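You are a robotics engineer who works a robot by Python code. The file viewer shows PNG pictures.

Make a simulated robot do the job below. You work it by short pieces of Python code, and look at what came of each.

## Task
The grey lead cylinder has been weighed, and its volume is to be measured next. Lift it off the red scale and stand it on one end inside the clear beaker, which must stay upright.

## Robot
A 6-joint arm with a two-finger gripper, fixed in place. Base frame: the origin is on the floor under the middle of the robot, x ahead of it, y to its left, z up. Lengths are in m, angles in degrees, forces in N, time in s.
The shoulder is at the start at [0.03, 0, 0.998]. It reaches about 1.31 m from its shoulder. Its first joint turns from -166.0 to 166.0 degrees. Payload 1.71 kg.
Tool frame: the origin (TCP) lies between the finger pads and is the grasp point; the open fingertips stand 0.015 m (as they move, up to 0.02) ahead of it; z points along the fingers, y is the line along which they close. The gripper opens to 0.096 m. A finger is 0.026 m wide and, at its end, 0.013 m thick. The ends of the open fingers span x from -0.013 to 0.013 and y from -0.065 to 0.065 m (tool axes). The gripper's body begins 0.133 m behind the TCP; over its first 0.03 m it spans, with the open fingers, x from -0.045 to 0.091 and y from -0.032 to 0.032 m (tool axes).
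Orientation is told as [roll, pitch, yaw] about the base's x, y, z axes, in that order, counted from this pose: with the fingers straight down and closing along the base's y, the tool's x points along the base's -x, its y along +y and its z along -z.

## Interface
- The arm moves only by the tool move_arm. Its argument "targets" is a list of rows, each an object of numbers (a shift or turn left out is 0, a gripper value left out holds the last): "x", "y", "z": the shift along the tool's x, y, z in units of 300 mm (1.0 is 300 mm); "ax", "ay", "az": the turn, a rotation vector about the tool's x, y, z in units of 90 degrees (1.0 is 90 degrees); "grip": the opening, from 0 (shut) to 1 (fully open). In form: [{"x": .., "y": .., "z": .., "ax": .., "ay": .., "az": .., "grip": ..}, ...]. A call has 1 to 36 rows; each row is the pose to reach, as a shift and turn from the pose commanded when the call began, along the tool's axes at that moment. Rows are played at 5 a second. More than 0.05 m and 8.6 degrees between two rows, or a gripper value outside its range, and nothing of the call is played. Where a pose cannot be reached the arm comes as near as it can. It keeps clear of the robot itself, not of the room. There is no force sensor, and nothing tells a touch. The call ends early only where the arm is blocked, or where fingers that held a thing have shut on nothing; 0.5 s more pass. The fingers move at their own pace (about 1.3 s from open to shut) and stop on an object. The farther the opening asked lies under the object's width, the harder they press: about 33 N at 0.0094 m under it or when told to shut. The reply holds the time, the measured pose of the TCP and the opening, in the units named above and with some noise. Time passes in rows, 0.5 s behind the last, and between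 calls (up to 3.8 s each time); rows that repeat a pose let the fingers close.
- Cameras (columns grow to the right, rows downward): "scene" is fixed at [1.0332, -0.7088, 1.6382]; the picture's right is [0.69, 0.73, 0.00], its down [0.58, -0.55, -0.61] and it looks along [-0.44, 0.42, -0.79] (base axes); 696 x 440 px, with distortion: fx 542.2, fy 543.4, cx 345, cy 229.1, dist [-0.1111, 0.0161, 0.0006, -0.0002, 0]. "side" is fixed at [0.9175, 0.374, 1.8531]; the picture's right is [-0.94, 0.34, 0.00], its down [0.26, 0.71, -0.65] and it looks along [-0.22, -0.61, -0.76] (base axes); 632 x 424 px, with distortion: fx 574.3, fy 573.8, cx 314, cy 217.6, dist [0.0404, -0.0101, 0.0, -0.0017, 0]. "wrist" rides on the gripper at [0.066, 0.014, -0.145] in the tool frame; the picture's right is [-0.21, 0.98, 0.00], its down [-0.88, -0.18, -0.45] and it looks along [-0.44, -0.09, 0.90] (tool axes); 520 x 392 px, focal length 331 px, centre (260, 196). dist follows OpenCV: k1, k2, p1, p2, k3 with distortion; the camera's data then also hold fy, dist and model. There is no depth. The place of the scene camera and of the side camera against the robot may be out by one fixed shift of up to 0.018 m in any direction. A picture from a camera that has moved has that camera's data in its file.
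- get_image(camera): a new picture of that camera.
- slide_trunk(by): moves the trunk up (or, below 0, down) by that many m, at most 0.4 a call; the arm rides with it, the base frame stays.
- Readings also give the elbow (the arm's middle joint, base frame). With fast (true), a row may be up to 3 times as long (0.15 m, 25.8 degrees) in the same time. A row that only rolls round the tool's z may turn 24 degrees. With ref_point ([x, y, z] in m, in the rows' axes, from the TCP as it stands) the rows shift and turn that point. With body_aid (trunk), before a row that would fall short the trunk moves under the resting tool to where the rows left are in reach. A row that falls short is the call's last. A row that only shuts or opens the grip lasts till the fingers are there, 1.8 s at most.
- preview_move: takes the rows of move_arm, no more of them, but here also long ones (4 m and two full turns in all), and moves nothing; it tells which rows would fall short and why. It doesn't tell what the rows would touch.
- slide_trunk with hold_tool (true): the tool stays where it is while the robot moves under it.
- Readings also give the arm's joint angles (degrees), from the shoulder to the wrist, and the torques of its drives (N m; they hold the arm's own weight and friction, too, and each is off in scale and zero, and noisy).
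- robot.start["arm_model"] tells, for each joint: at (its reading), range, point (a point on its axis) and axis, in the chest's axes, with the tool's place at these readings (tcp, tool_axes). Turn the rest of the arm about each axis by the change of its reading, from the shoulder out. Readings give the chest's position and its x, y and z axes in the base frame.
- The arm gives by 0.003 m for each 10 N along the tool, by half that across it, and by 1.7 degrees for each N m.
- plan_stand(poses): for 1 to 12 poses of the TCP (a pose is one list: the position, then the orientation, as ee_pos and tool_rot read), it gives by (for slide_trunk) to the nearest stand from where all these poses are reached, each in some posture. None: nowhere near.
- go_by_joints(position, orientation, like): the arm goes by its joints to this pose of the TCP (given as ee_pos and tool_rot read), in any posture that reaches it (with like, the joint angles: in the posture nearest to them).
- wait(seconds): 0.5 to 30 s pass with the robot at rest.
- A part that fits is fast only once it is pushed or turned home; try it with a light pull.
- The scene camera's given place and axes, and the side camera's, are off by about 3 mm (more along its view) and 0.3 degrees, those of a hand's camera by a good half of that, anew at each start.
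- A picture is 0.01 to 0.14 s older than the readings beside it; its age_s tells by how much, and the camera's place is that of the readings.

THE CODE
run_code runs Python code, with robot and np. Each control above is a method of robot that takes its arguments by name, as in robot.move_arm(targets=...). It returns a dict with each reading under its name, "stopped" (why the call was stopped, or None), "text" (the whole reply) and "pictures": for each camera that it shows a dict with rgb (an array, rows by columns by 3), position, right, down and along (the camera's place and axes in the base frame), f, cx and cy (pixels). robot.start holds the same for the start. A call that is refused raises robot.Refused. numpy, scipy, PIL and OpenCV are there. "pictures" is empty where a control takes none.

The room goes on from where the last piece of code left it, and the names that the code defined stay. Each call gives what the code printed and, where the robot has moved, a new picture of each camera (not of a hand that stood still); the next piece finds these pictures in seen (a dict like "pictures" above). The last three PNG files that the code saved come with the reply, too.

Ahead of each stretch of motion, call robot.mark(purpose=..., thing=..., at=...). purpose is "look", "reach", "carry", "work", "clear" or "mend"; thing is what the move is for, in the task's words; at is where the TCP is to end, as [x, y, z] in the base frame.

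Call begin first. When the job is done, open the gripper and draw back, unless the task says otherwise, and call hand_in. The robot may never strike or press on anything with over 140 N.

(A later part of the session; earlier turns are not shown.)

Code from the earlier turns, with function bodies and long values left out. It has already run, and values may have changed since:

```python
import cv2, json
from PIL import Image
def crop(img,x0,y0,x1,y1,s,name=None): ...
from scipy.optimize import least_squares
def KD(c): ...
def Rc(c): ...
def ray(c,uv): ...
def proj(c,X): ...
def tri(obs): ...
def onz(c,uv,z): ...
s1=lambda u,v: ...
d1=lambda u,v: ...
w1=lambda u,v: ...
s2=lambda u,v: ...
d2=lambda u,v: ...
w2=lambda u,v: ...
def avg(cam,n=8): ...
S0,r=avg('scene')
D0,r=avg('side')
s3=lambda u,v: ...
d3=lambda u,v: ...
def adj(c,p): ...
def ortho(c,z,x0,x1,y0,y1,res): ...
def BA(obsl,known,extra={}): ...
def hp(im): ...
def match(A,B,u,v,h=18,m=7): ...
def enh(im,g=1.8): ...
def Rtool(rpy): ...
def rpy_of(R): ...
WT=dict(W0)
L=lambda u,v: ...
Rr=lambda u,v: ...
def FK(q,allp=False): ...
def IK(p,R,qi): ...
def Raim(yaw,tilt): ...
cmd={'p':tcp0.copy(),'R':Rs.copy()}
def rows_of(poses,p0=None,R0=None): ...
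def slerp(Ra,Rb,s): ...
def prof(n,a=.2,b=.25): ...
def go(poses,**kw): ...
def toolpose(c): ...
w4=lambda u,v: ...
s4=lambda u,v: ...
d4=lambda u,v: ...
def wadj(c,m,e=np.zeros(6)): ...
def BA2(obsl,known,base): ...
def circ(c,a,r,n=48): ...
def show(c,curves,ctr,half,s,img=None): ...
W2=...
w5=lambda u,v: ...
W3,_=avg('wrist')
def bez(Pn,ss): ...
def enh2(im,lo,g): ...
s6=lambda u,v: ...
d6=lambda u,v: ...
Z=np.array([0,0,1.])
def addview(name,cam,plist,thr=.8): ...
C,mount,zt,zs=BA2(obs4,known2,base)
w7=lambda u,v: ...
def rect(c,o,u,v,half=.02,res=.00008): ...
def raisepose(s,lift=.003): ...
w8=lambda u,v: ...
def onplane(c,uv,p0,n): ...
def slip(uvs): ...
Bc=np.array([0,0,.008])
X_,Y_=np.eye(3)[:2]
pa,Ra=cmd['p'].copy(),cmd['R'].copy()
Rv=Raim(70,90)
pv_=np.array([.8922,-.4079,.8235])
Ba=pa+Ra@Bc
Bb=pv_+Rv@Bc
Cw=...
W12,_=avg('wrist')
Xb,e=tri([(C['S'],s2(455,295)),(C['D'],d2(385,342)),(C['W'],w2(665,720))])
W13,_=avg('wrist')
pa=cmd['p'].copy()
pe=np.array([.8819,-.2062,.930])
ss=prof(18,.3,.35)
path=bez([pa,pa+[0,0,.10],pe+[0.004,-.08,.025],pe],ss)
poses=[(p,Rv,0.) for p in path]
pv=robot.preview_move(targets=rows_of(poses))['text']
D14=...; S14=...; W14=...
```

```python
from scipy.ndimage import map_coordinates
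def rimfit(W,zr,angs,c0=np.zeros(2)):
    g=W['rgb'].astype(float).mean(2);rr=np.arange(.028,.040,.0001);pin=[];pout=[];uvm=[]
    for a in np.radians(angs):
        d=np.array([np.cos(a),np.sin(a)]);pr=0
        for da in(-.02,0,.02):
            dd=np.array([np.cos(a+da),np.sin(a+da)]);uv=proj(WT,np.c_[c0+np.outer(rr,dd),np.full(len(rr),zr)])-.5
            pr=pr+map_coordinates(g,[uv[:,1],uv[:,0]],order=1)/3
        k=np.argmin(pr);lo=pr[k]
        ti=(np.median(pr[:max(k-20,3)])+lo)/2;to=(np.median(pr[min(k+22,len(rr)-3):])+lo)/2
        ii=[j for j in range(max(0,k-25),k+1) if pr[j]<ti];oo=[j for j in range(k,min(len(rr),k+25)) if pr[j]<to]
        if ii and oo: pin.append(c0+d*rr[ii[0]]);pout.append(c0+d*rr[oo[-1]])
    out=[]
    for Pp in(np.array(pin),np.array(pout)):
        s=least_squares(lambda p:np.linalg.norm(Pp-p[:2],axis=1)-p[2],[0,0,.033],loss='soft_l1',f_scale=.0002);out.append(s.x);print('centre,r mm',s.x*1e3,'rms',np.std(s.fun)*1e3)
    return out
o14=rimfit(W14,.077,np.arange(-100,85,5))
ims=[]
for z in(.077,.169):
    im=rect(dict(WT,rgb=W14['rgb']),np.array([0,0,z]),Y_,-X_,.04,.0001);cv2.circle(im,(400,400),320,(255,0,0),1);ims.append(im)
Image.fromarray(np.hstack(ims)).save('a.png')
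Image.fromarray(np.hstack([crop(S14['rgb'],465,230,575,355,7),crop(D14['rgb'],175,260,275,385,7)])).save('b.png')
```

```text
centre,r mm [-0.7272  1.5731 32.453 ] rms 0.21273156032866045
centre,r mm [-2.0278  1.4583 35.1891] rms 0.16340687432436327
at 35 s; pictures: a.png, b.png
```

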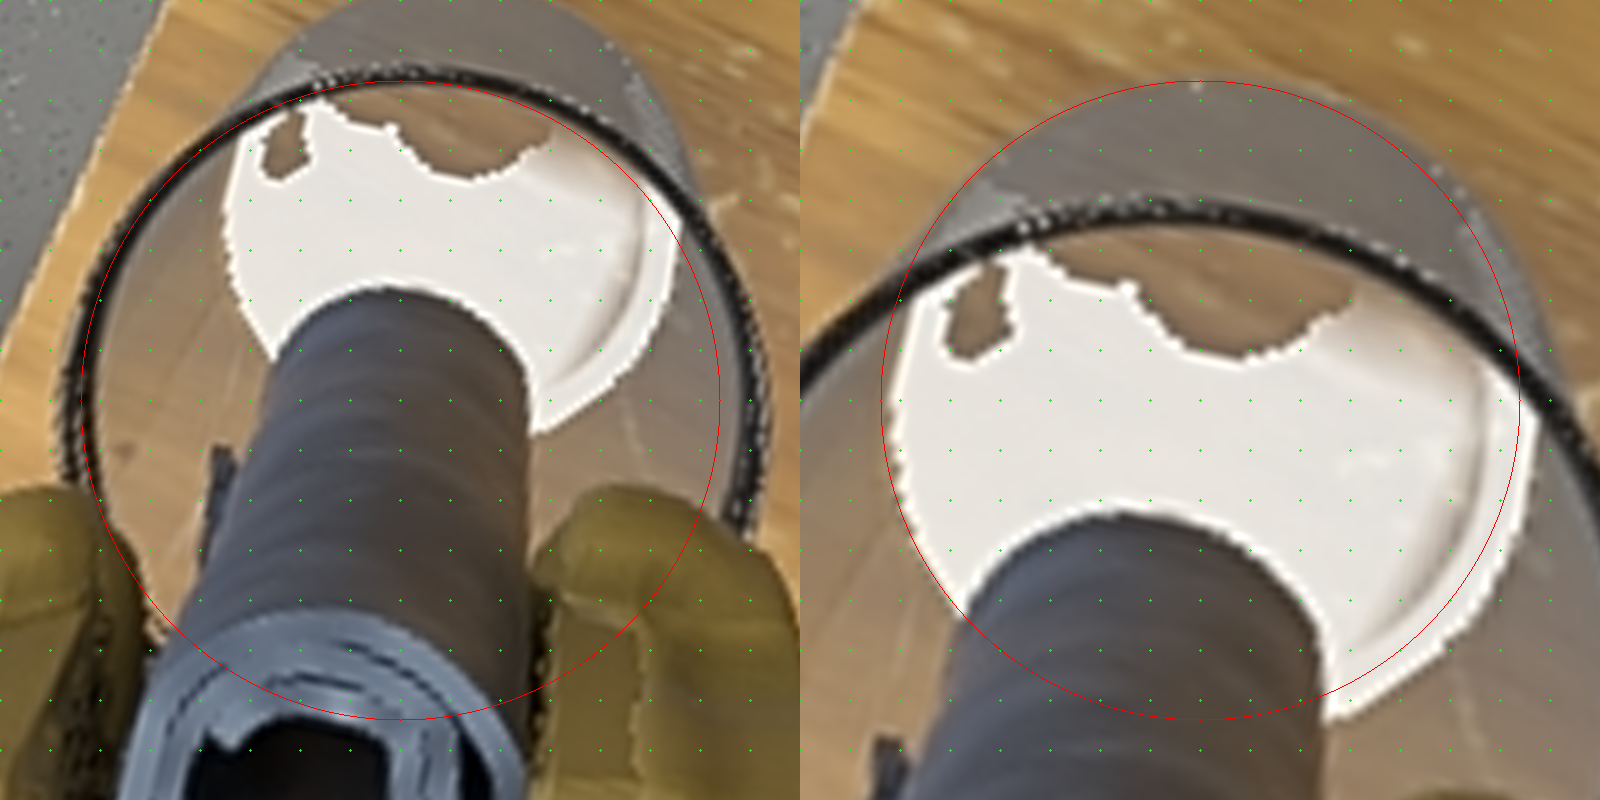

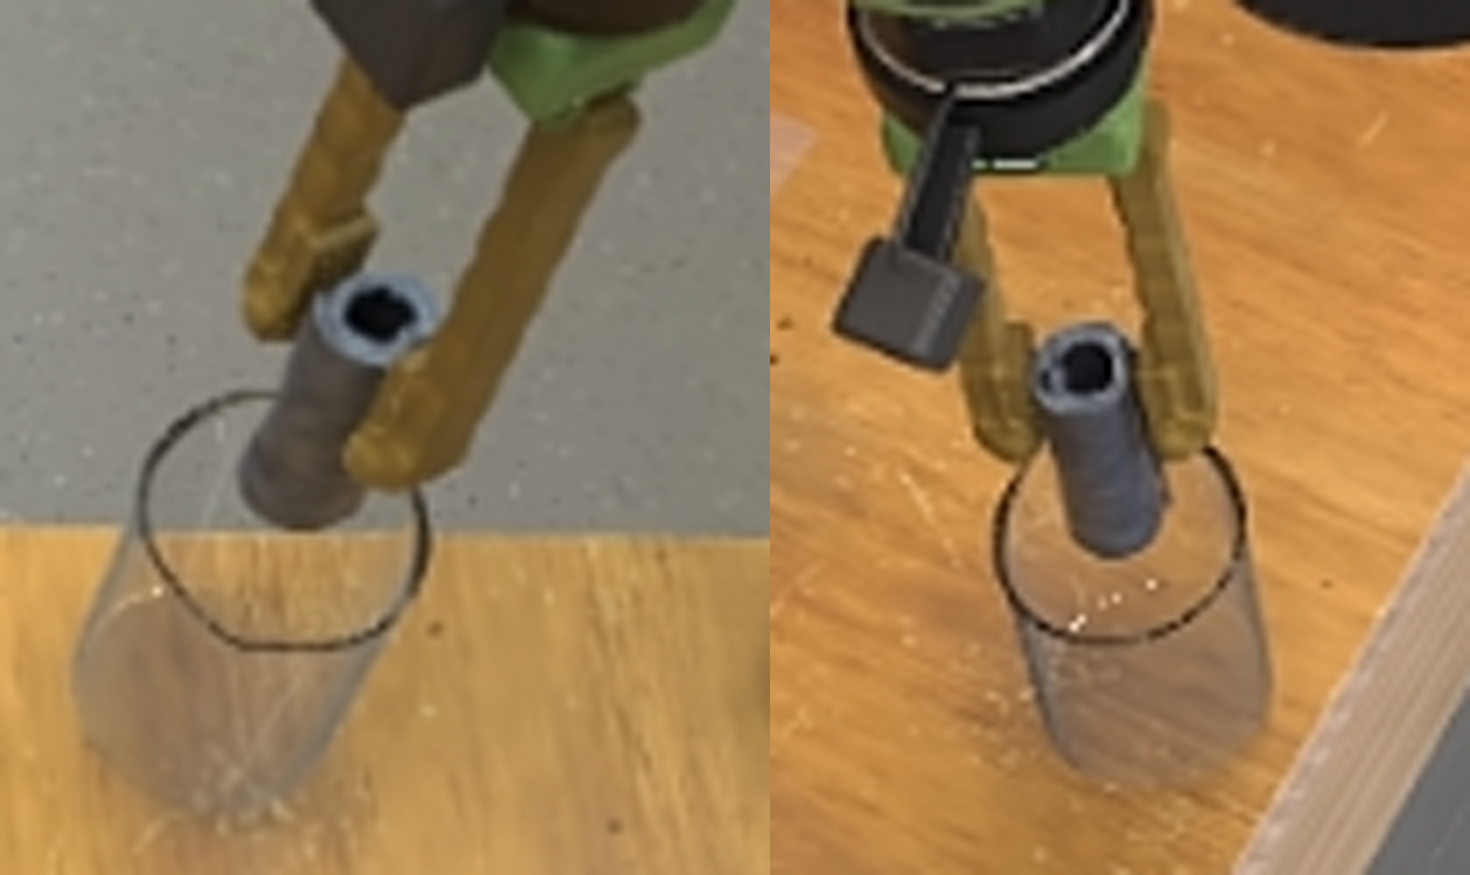

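```python
def sil(W,rows,side):
    im=W['rgb'].astype(float);out=[]
    for v in rows:
        ch=im[v,:,0]-im[v,:,1]   # red scale against the yellow finger
        us=np.arange(295,380) if side>0 else np.arange(218,130,-1)
        pr=ch[us];k=np.argmax((pr>75)&(np.arange(len(us))>6));t=(np.median(pr[k+2:k+6])+np.median(pr[max(0,k-6):k-2]))/2
        k=k-3+np.argmax(pr[k-3:]>t);u=us[k-1]+side*(t-pr[k-1])/(pr[k]-pr[k-1])+.5
        o,d=ray(WT,(u,v+.5));s=-(o[:2]@d[:2])/(d[:2]@d[:2]);X=o+s*d;out.append((v,round(u,1),(X*1e3).round(1).tolist(),round(np.linalg.norm(X[:2])*1e3,1)))
    return out
print('opening 0.0288')
for r in sil(W3,range(150,260,6),1):print(r)
for r in sil(W3,range(220,290,8),-1):print(r)
print('opening 0.049')
for r in sil(W2,range(300,310,10),1):print(r)
```

```text
opening 0.0288
(150, np.float64(314.3), [8.3, 30.1, 13.4], np.float64(31.3))
(156, np.float64(320.3), [9.4, 31.2, 0.9], np.float64(32.6))
(162, np.float64(322.7), [9.2, 31.1, -6.5], np.float64(32.4))
(168, np.float64(324.9), [9.0, 30.8, -13.0], np.float64(32.1))
(174, np.float64(327.8), [9.0, 30.8, -19.7], np.float64(32.1))
(180, np.float64(330.2), [8.9, 30.7, -25.5], np.float64(32.0))
(186, np.float64(332.3), [8.7, 30.5, -30.6], np.float64(31.7))
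(192, np.float64(335.1), [8.7, 30.5, -35.8], np.float64(31.7))
(198, np.float64(338.2), [8.7, 30.6, -40.8], np.float64(31.8))
(204, np.float64(340.5), [8.6, 30.5, -45.1], np.float64(31.7))
(210, np.float64(342.2), [8.4, 30.2, -48.7], np.float64(31.3))
(216, np.float64(344.9), [8.3, 30.2, -52.7], np.float64(31.3))
(222, np.float64(348.3), [8.5, 30.3, -56.7], np.float64(31.5))
(228, np.float64(350.7), [8.4, 30.2, -60.0], np.float64(31.4))
(234, np.float64(352.9), [8.3, 30.1, -63.1], np.float64(31.2))
(240, np.float64(355.1), [8.2, 30.0, -66.0], np.float64(31.1))
(246, np.float64(357.3), [8.1, 29.9, -68.7], np.float64(30.9))
(252, np.float64(305.8), [0.4, 15.8, -57.2], np.float64(15.8))
(258, np.float64(301.8), [-0.0, 14.2, -59.4], np.float64(14.2))
code35:8: RuntimeWarning: divide by zero encountered in scalar divide
  k=k-3+np.argmax(pr[k-3:]>t);u=us[k-1]+side*(t-pr[k-1])/(pr[k]-pr[k-1])+.5
(220, np.float64(178.0), [17.6, -22.8, -52.1], np.float64(28.7))
(228, np.float64(172.5), [18.1, -23.0, -57.8], np.float64(29.3))
(236, np.float64(169.8), [17.9, -22.9, -61.9], np.float64(29.1))
(244, np.float64(167.6), [17.5, -22.7, -65.6], np.float64(28.7))
(252, np.float64(162.6), [17.9, -22.9, -69.9], np.float64(29.1))
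(260, np.float64(inf), [nan, nan, nan], np.float64(nan))
(268, np.float64(inf), [nan, nan, nan], np.float64(nan))
(276, np.float64(206.5), [6.6, -13.8, -68.9], np.float64(15.3))
(284, np.float64(212.8), [5.2, -12.0, -71.2], np.float64(13.1))
opening 0.049
(300, np.float64(301.0), [-0.4, 11.9, -76.8], np.float64(11.9))
at 35 s; pictures: none, as the robot has not moved
```

```python
W14b,_=avg('wrist');print(toolpose(W14b)[0]);o=rimfit(W14b,.077,np.arange(-100,85,5))
def rimpts(c,ctr,angs,img=None):
    g=(c['rgb'] if img is None else img).astype(float).mean(2);rr=np.arange(.029,.039,.0001);out=[]
    for a in np.radians(angs):
        Pp=ctr+np.outer(rr,[np.cos(a),np.sin(a),0]);uv=proj(c,Pp);pr=map_coordinates(g,[uv[:,1]-.5,uv[:,0]-.5],order=3)
        w=np.clip((pr.min()+min(pr[0],pr[-1]))/2-pr,0,None)
        if w.sum()>0 and min(pr[0],pr[-1])-pr.min()>15: out.append((uv*w[:,None]).sum(0)/w.sum())
    return np.array(out)
def circfit(views):
    def f(p): return np.concatenate([[np.linalg.norm(onz(c,uv,p[2])[:2]-p[:2])-p[3] for uv in U] for c,U in views])
    s=least_squares(f,np.r_[Xb,.034],loss='soft_l1',f_scale=.0003,x_scale=.01);print(s.x,np.std(s.fun));return s.x
ang=np.arange(-30,240,8)
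vS=(C['S'],rimpts(C['S'],Xb,ang));vD=(C['D'],rimpts(C['D'],Xb,ang))
rb=circfit([vS,vD])
Cw=wadj(W14b,mount);vW=(Cw,rimpts(Cw,rb[:3],np.arange(-10,170,6)))
rb2=circfit([vS,vD,vW])
s9=lambda u,v:np.array([465+u/7,230+v/7]);d9=lambda u,v:np.array([175+(u-770)/7,260+v/7])
Tt,e=tri([(C['S'],s9(378,316)),(C['D'],d9(1082,368))]);print('top',Tt,e,'rim-top in tool axes',Rv.T@(rb[:3]-Tt))
for k,(a,b) in {'-y bulb':((281,296),(1182,422)),'+y bulb':((400,455),(1008,418))}.items():
    X,e=tri([(C['S'],s9(*a)),(C['D'],d9(*b))]);print(k,X,Rv.T@(X-rb[:3]),e)
print('top by wrist',onplane(WT,(150+443/4,20+716/4),np.array([0,0,-.0105]),Z))
```

```text
[ 0.8799 -0.2046  0.9318]
centre,r mm [-0.7344  1.5778 32.4596] rms 0.21658437287376098
centre,r mm [-2.0278  1.4583 35.1891] rms 0.16340687432436327
[ 0.8818 -0.2068  0.8536  0.0342] 0.0005807218413285322
[ 0.882  -0.2065  0.8535  0.0342] 0.0005843241148343183
top [ 0.8816 -0.206   0.9418] [array([0.3, 0.2]), array([ 0.3, -0.1])] rim-top in tool axes [-0.0006  0.0005  0.0882]
-y bulb [ 0.8582 -0.1983  0.9141] [-0.0001 -0.0251 -0.0605] [array([1. , 0.7]), array([ 0.9, -0.5])]
+y bulb [ 0.9025 -0.2142  0.9158] [ 0.      0.022  -0.0623] [array([0.6, 0.4]), array([ 0.5, -0.2])]
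top by wrist [-0.0009  0.0009 -0.0105]
at 35 s; pictures: none, as the robot has not moved
```

```python
pa=cmd['p'].copy();pe=pa+Rv@[-.0002,.0008,.053]
r15=go([(pa+(pe-pa)*s,Rv,0.) for s in prof(9,.3,.5)])
def look(zr):
    S_,_=avg('scene');Dd,_=avg('side');W_,_=avg('wrist');print('tool by cam',toolpose(W_)[0])
    crop(W_['rgb'],150,50,370,290,4,'a.png')
    Image.fromarray(np.hstack([crop(S_['rgb'],465,260,555,355,9),crop(Dd['rgb'],185,285,265,380,9)])).save('b.png')
    im=rect(dict(WT,rgb=W_['rgb']),np.array([0,0,zr]),Y_,-X_,.045,.0001);cv2.circle(im,(450,450),325,(255,0,0),1);Image.fromarray(im).save('c.png')
    return S_,Dd,W_
S15,D15,W15=look(.024);o=rimfit(W15,.024,np.arange(-70,60,4))
```

```text
rows 9 max step 0.0097 0
time: 37.1
ee_pos: [0.8796, -0.209, 0.8765]
tool_rot: [-0.2, -0.2, -109.3]
gripper_width: 0.0272
joint angles: [13.9, 44.3, 0.0, 117.4, 0.1, 89.2, 95.4]
joint torques: [0.42, -49.97, 0.08, -17.18, -0.07, 0.26, 0.01]
elbow: [0.3667, -0.0843, 1.3551]
joints allow a turn about the tool's z of: [70.0, -260.0]
trunk travel left (down, up): [-0.165, 0.225]
chest position: [0.0154, -0.0002, 0.9975]
chest axes: [[0.9999, 0.0, -0.0159], [0.0, 1.0, 0.0], [0.0159, 0.0, 0.9999]] 
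stopped: None 
err [-0.003  -0.0023 -0.0005] [-0.1211  0.2556  0.6996]
tool by cam [ 0.8794 -0.2072  0.8781]
centre,r mm [-0.2533  0.8382 32.6162] rms 0.5449700160548282
centre,r mm [-1.2361  0.5989 35.0835] rms 0.15243480697765574
at 37 s; pictures: scene, wrist, side, a.png, b.png, c.png
```

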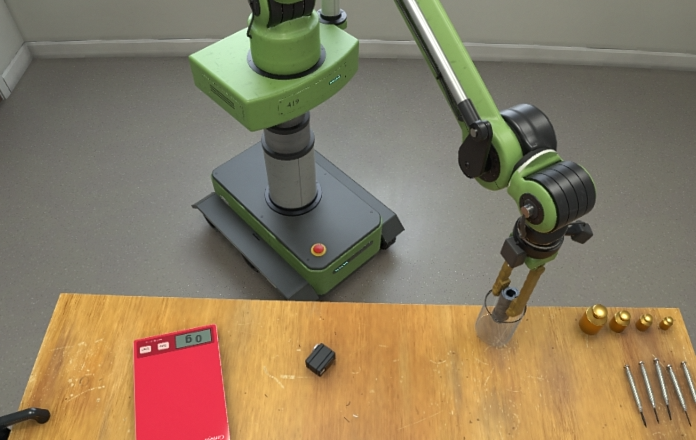

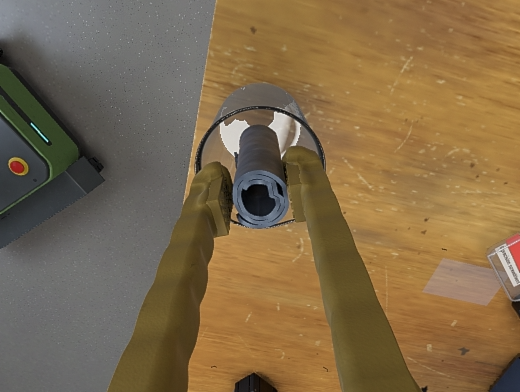

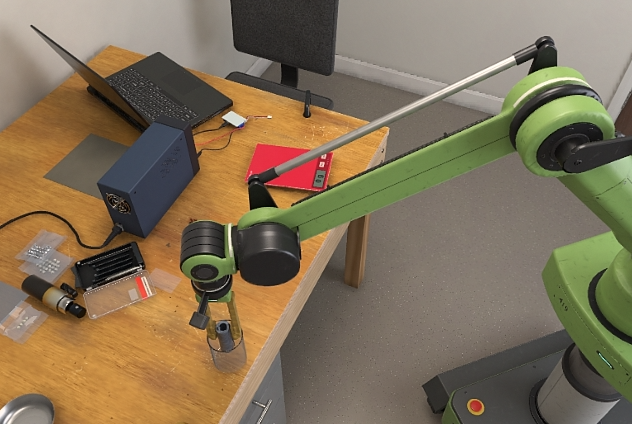

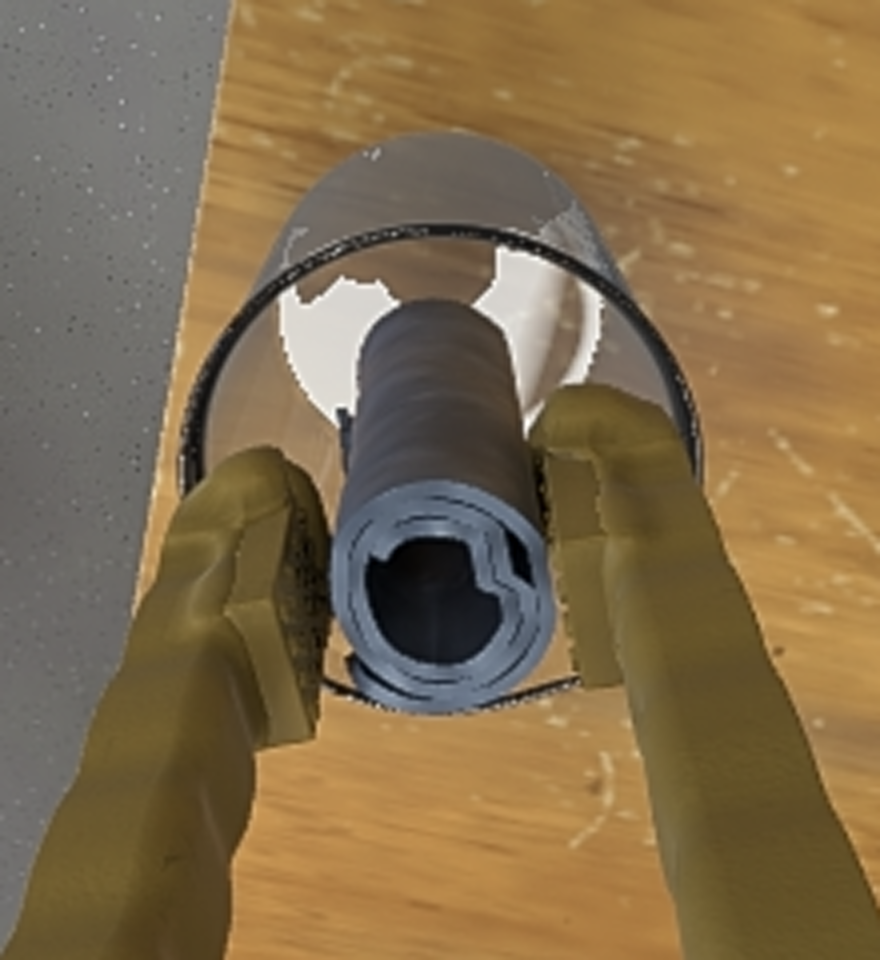

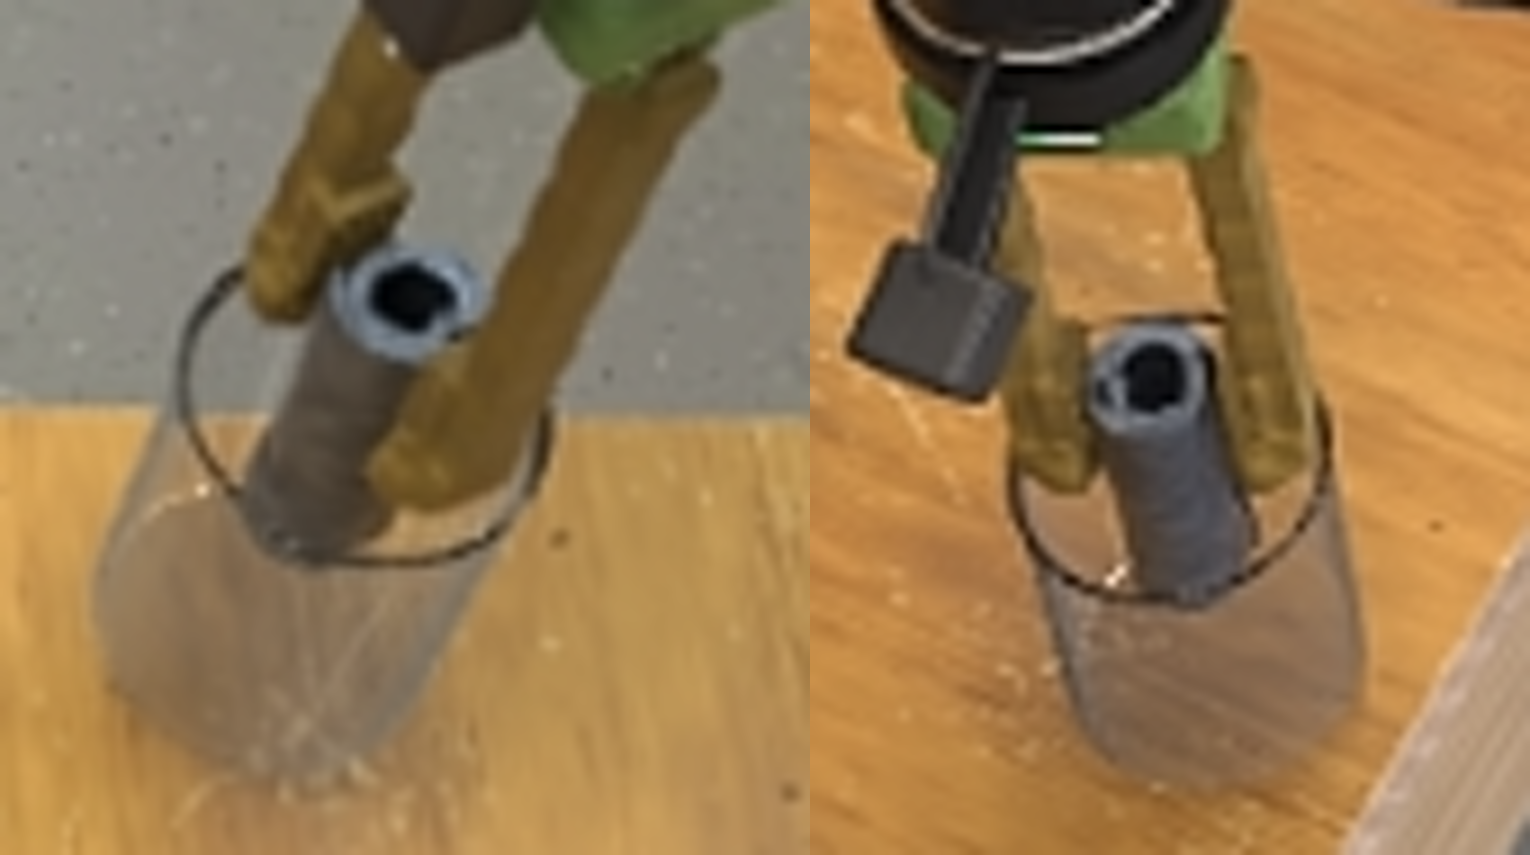

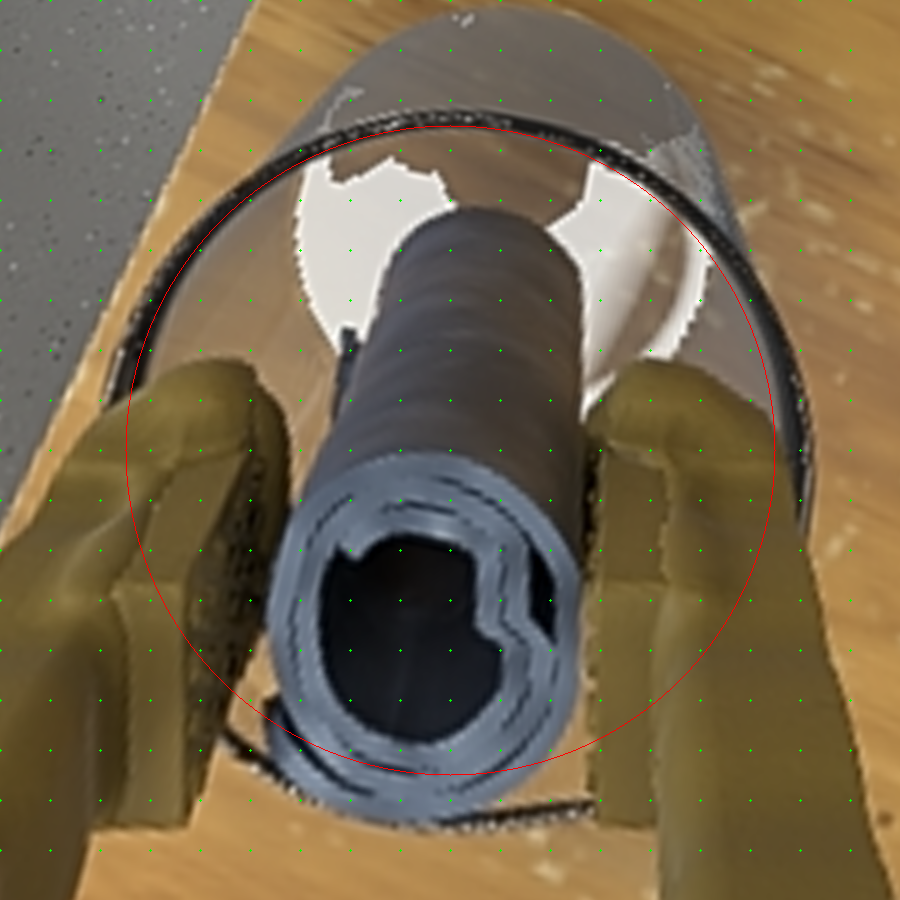

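```python
pa=cmd['p'].copy();lat=Rv@[-.0004,.0006,0]
r16=go([(pa+lat*min(1,s*5)-.028*s*Z,Rv,0.) for s in prof(10,.2,.4)])
S16,D16,W16=look(-.004);o=rimfit(W16,-.004,np.arange(-66,60,4))
print(np.abs(S16['rgb'][300:350,470:500].astype(int)-S15['rgb'][300:350,470:500]).mean())
```

```text
rows 10 max step 0.004 0
time: 39.5
ee_pos: [0.8803, -0.2068, 0.8501]
tool_rot: [-0.1, -0.2, -109.4]
gripper_width: 0.0272
joint angles: [13.9, 45.9, 0.0, 119.7, 0.1, 89.2, 95.4]
joint torques: [1.24, -48.6, -0.02, -14.16, -0.13, 0.88, -0.06]
elbow: [0.3764, -0.0856, 1.3454]
joints allow a turn about the tool's z of: [70.0, -260.0]
trunk travel left (down, up): [-0.165, 0.225]
chest position: [0.0153, -0.0002, 0.9974]
chest axes: [[0.9999, 0.0, -0.0158], [0.0, 1.0, 0.0], [0.0158, 0.0, 0.9999]] 
stopped: None 
err [-0.0027  0.0004  0.0011] [-0.1546  0.1616  0.5998]
tool by cam [ 0.8802 -0.2061  0.8515]
centre,r mm [ 0.8644  0.0062 32.3714] rms 0.4237175504496535
centre,r mm [ 0.1435 -0.2438 34.5129] rms 0.13906248764718587
8.523333333333333
at 39 s; pictures: scene, wrist, side, a.png, b.png, c.png
```

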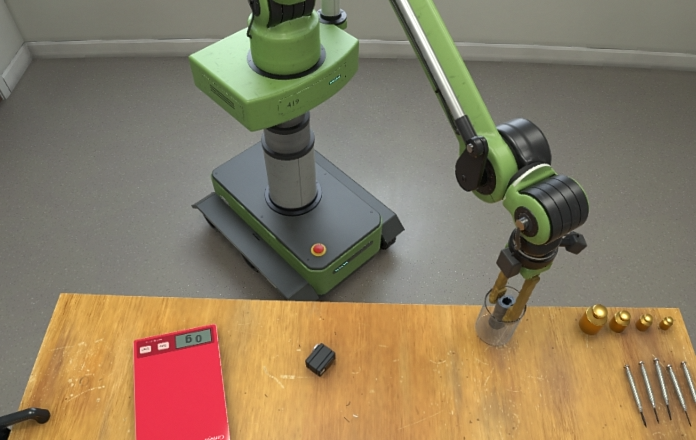

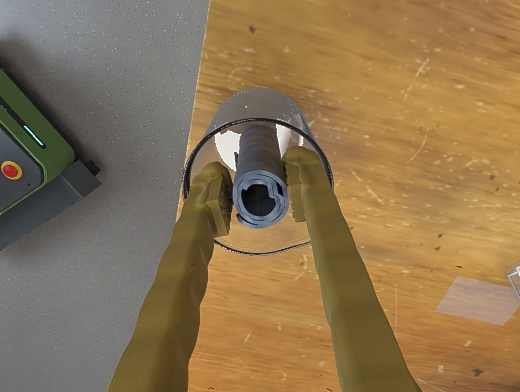

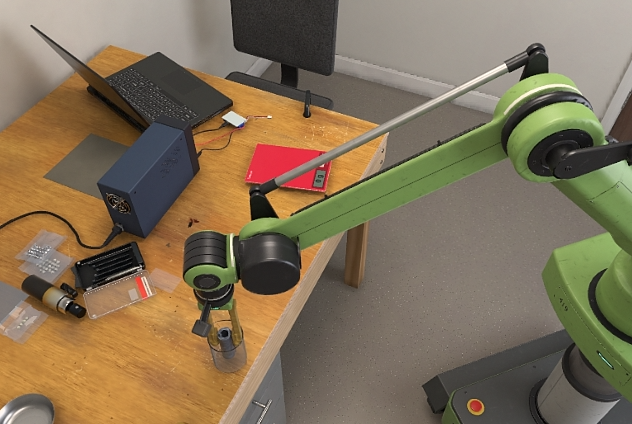

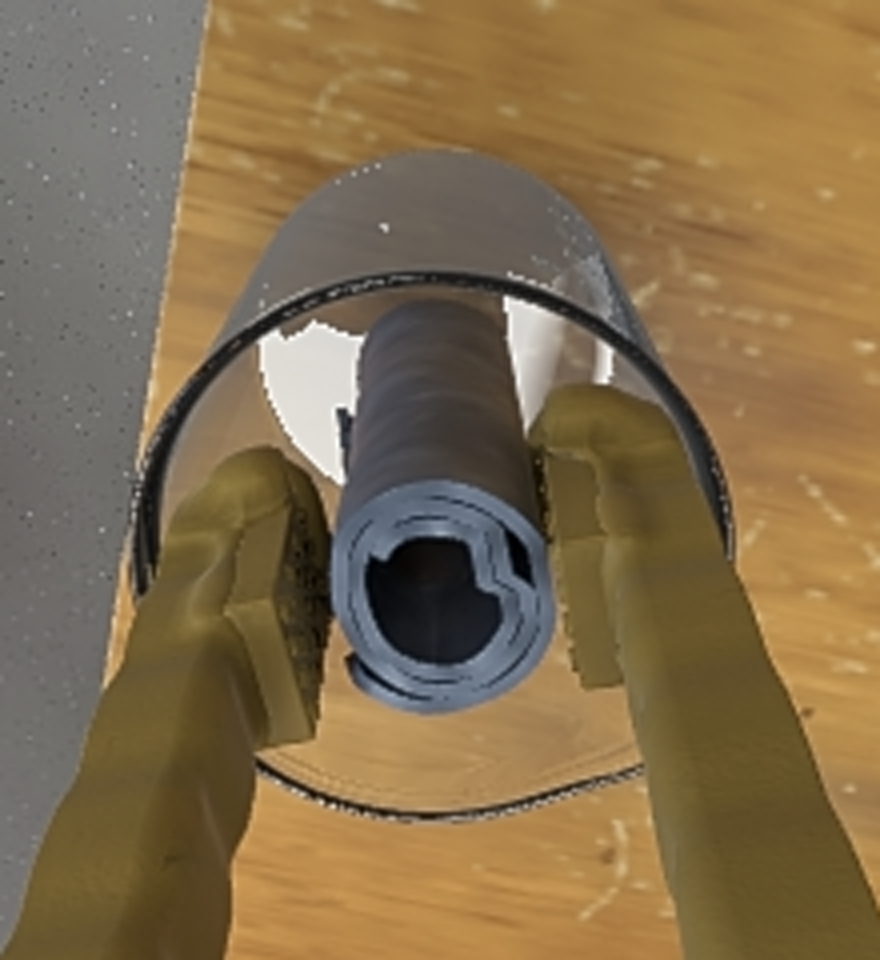

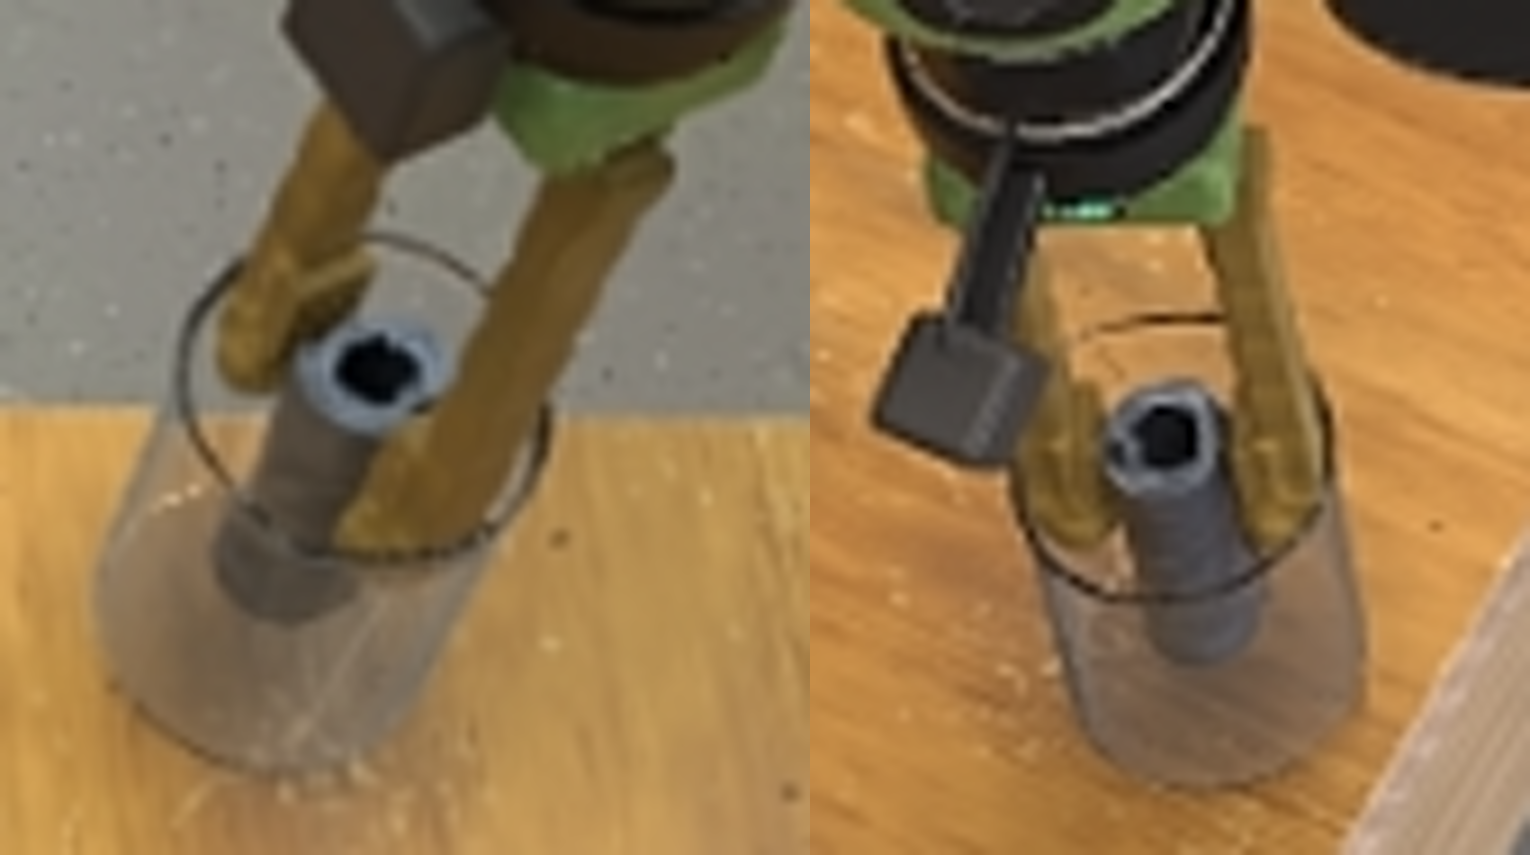

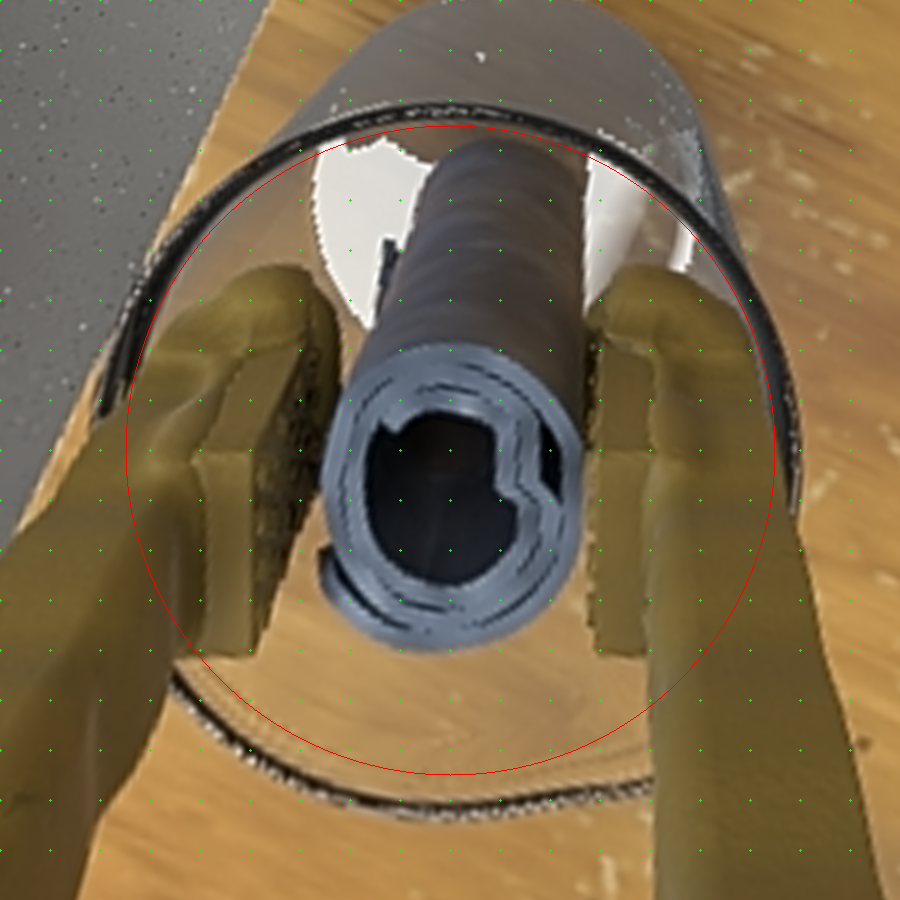

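```python
p_jam=cmd['p'].copy()
robot.mark(purpose='mend',thing='grey lead cylinder',at=[.888,-.305,.8235])
r17=go([(p_jam+d*Z,Rv,0.) for d in(.0015,.004,.0065,.008)])
S17,D17,W17=look(.004);o=rimfit(W17,.004,np.arange(-66,60,4))
for Sx,Dx in((S0,D0),(S15,D15),(S16,D16),(S17,D17)):
    circfit([(C['S'],rimpts(C['S'],rb[:3],np.r_[-30:-10:4,5:40:4,205:250:4],Sx['rgb'])),(C['D'],rimpts(C['D'],rb[:3],np.r_[20:110:4,165:185:4],Dx['rgb']))])
```

```text
rows 4 max step 0.0025 0
time: 40.7
ee_pos: [0.8796, -0.2087, 0.8571]
tool_rot: [-0.2, -0.2, -109.3]
gripper_width: 0.0272
joint angles: [14.0, 45.5, 0.0, 119.2, 0.0, 89.2, 95.3]
joint torques: [1.21, -50.81, -0.01, -16.91, 0.12, 0.13, -0.05]
elbow: [0.3765, -0.085, 1.3489]
joints allow a turn about the tool's z of: [70.0, -260.0]
trunk travel left (down, up): [-0.165, 0.225]
chest position: [0.0155, -0.0003, 0.9974]
chest axes: [[0.9999, 0.0, -0.016], [0.0, 1.0, 0.0001], [0.016, -0.0001, 0.9999]] 
stopped: None 
err [-0.0034 -0.0015  0.0001] [-0.1211  0.2556  0.6996]
tool by cam [ 0.8787 -0.2082  0.8573]
centre,r mm [-3.1932 -1.0894 34.397 ] rms 0.23149516857570315
centre,r mm [-3.5014 -1.2921 36.2561] rms 0.15950504766068235
[ 0.882  -0.2077  0.8515  0.0339] 0.00028042260867314813
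[ 0.882  -0.2077  0.8518  0.034 ] 0.0003306584175702454
[ 0.8815 -0.2071  0.8517  0.034 ] 0.0003458493052168105
[ 0.8806 -0.2074  0.8586  0.0339] 0.00046036378207751943
at 41 s; pictures: scene, wrist, side, a.png, b.png, c.png
```

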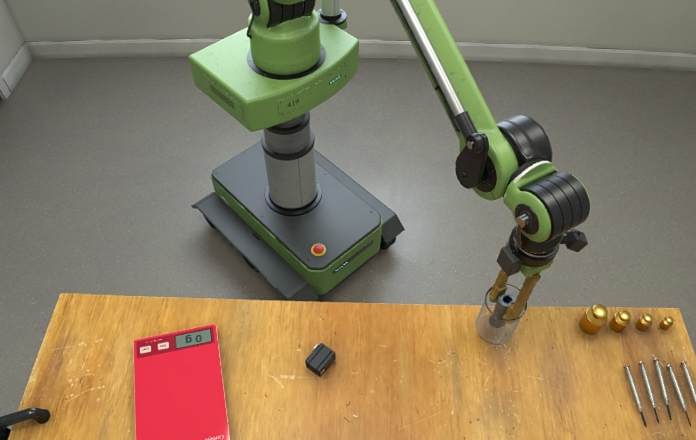

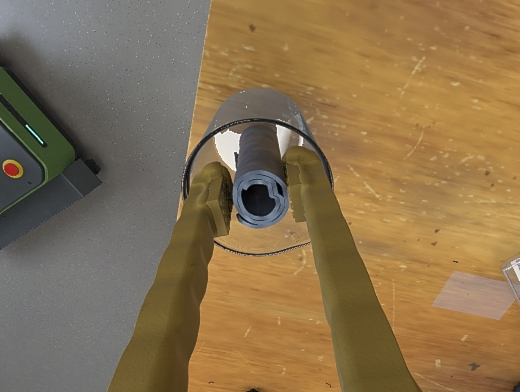

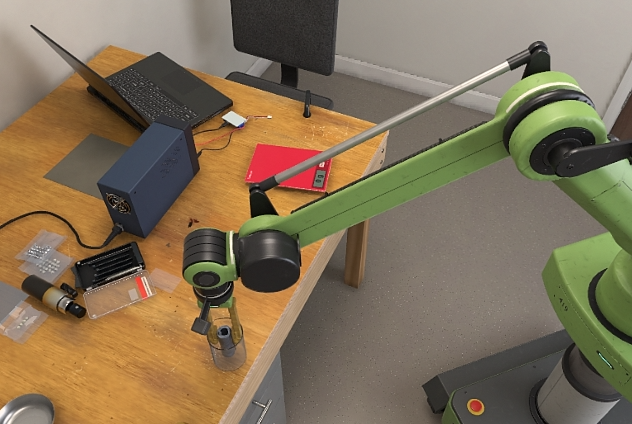

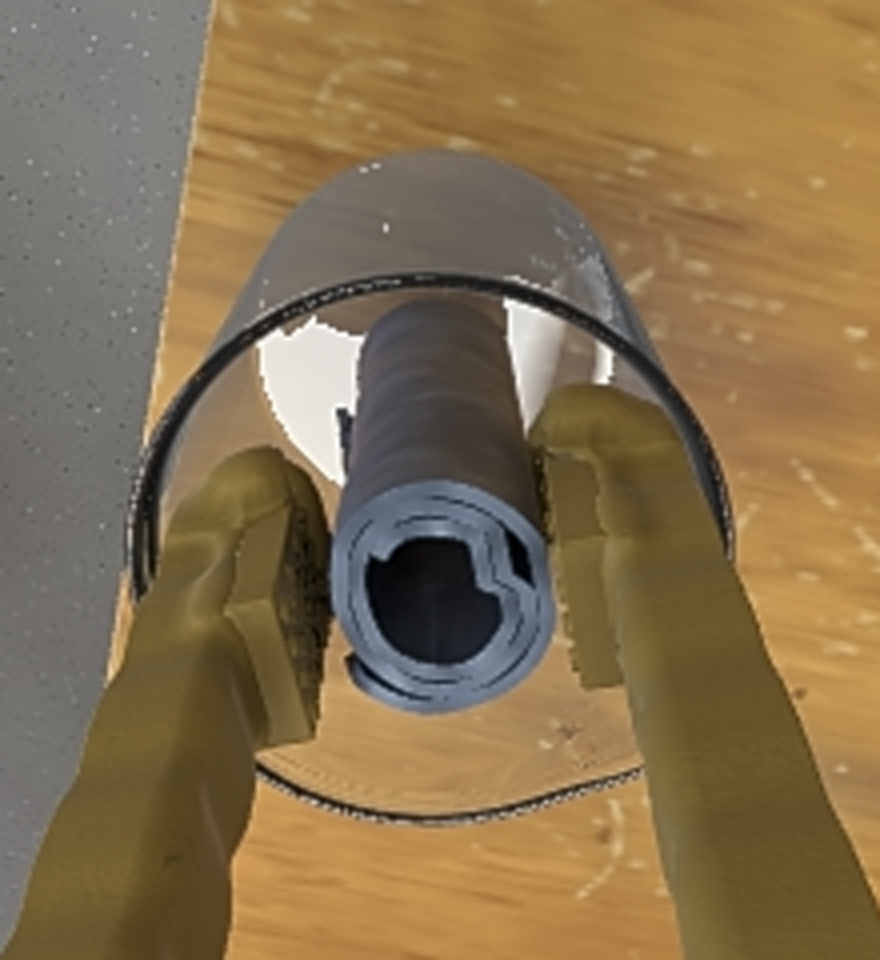

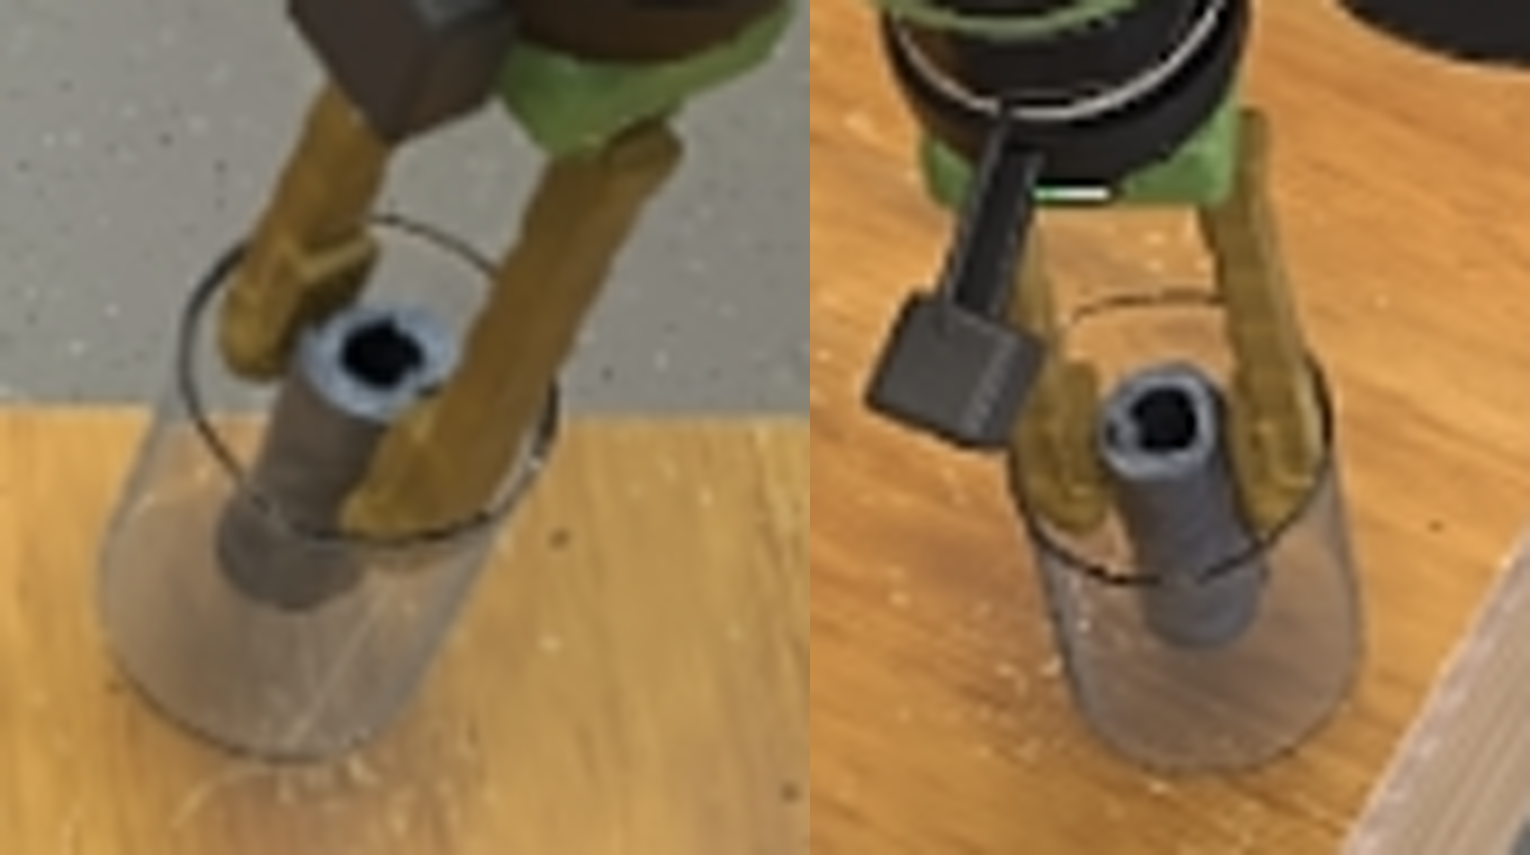

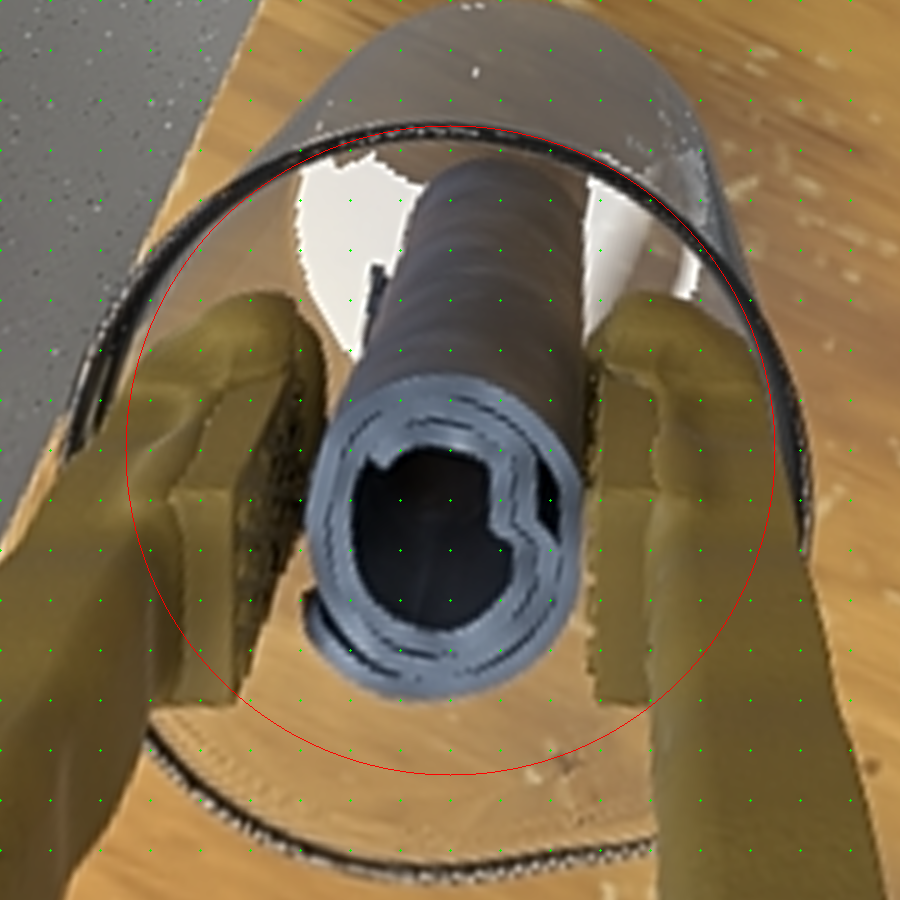

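```python
robot.mark(purpose='mend',thing='clear beaker',at=[float(v) for v in p_jam+.0035*Z])
ph=p_jam+.0035*Z
r18=go([(p_jam+.006*Z,Rv,0.),(ph,Rv,0.),(ph,Rv,.026/.096)])
W18,_=avg('wrist')
def relshift(Wa,Wb,box):
    x0,y0,x1,y1=box
    def g(W):
        a=W['rgb'].astype(np.float32).mean(2);return a[y0:y1,x0:x1]
    M=np.eye(2,3,dtype=np.float32)
    try: cc,M=cv2.findTransformECC(g(Wa),g(Wb),M,cv2.MOTION_TRANSLATION,(3,100,1e-5),None,1)
    except Exception as e: return None
    return M[:,2].round(2),round(cc,2)
def state(W):
    print('cyl top px',relshift(W17,W,(240,178,282,222)),'rim px',relshift(W17,W,(238,112,272,124)),'finger px',relshift(W17,W,(290,178,306,192)))
    rimfit(W,-.007,np.arange(-66,60,4))
for Wx in(W16,W17,W18):state(Wx)
Image.fromarray(np.hstack([crop(W17['rgb'],170,70,350,270,4),crop(W18['rgb'],170,70,350,270,4)])).save('a.png')
```

```text
rows 3 max step 0.0025 0
time: 42.2
ee_pos: [0.8799, -0.2077, 0.8512]
tool_rot: [-0.1, 0.3, -109.4]
gripper_width: 0.0272
joint angles: [14.1, 45.7, 0.0, 119.8, 0.5, 89.2, 95.3]
joint torques: [1.4, -49.79, 0.14, -16.37, 0.2, 0.15, -0.05]
elbow: [0.3798, -0.0864, 1.3447]
joints allow a turn about the tool's z of: [70.0, -260.0]
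trunk travel left (down, up): [-0.165, 0.225]
chest position: [0.0154, -0.0003, 0.9974]
chest axes: [[0.9999, 0.0, -0.016], [0.0, 1.0, 0.0001], [0.016, -0.0001, 0.9999]] 
stopped: None 
err [-0.0031 -0.0005 -0.0013] [ 0.3162 -0.007   0.6003]
cyl top px (array([ 0., -0.], dtype=float32), 1.0) rim px (array([ 2.74, -0.57], dtype=float32), 0.88) finger px (array([-0.02,  0.02], dtype=float32), 1.0)
centre,r mm [ 2.1657  0.3534 31.7631] rms 0.5029422092533445
centre,r mm [ 1.5763  0.0859 33.7466] rms 0.14466676132938114
cyl top px (array([0., 0.], dtype=float32), 1.0) rim px (array([ 0., -0.], dtype=float32), 1.0) finger px (array([-0.,  0.], dtype=float32), 1.0)
centre,r mm [ 1.8388  0.1685 31.8993] rms 0.4638569612162258
centre,r mm [ 1.2632 -0.1038 33.8819] rms 0.1495796876883386
cyl top px (array([  1.75, -16.89], dtype=float32), 0.85) rim px (array([ 0.46, -0.93], dtype=float32), 0.94) finger px (array([ 0.26, -0.23], dtype=float32), 0.83)
centre,r mm [ 2.43    0.3379 31.6705] rms 0.35604452246706875
centre,r mm [ 1.7558  0.0254 33.7261] rms 0.13793390119077892
at 42 s; pictures: scene, wrist, side, a.png
```

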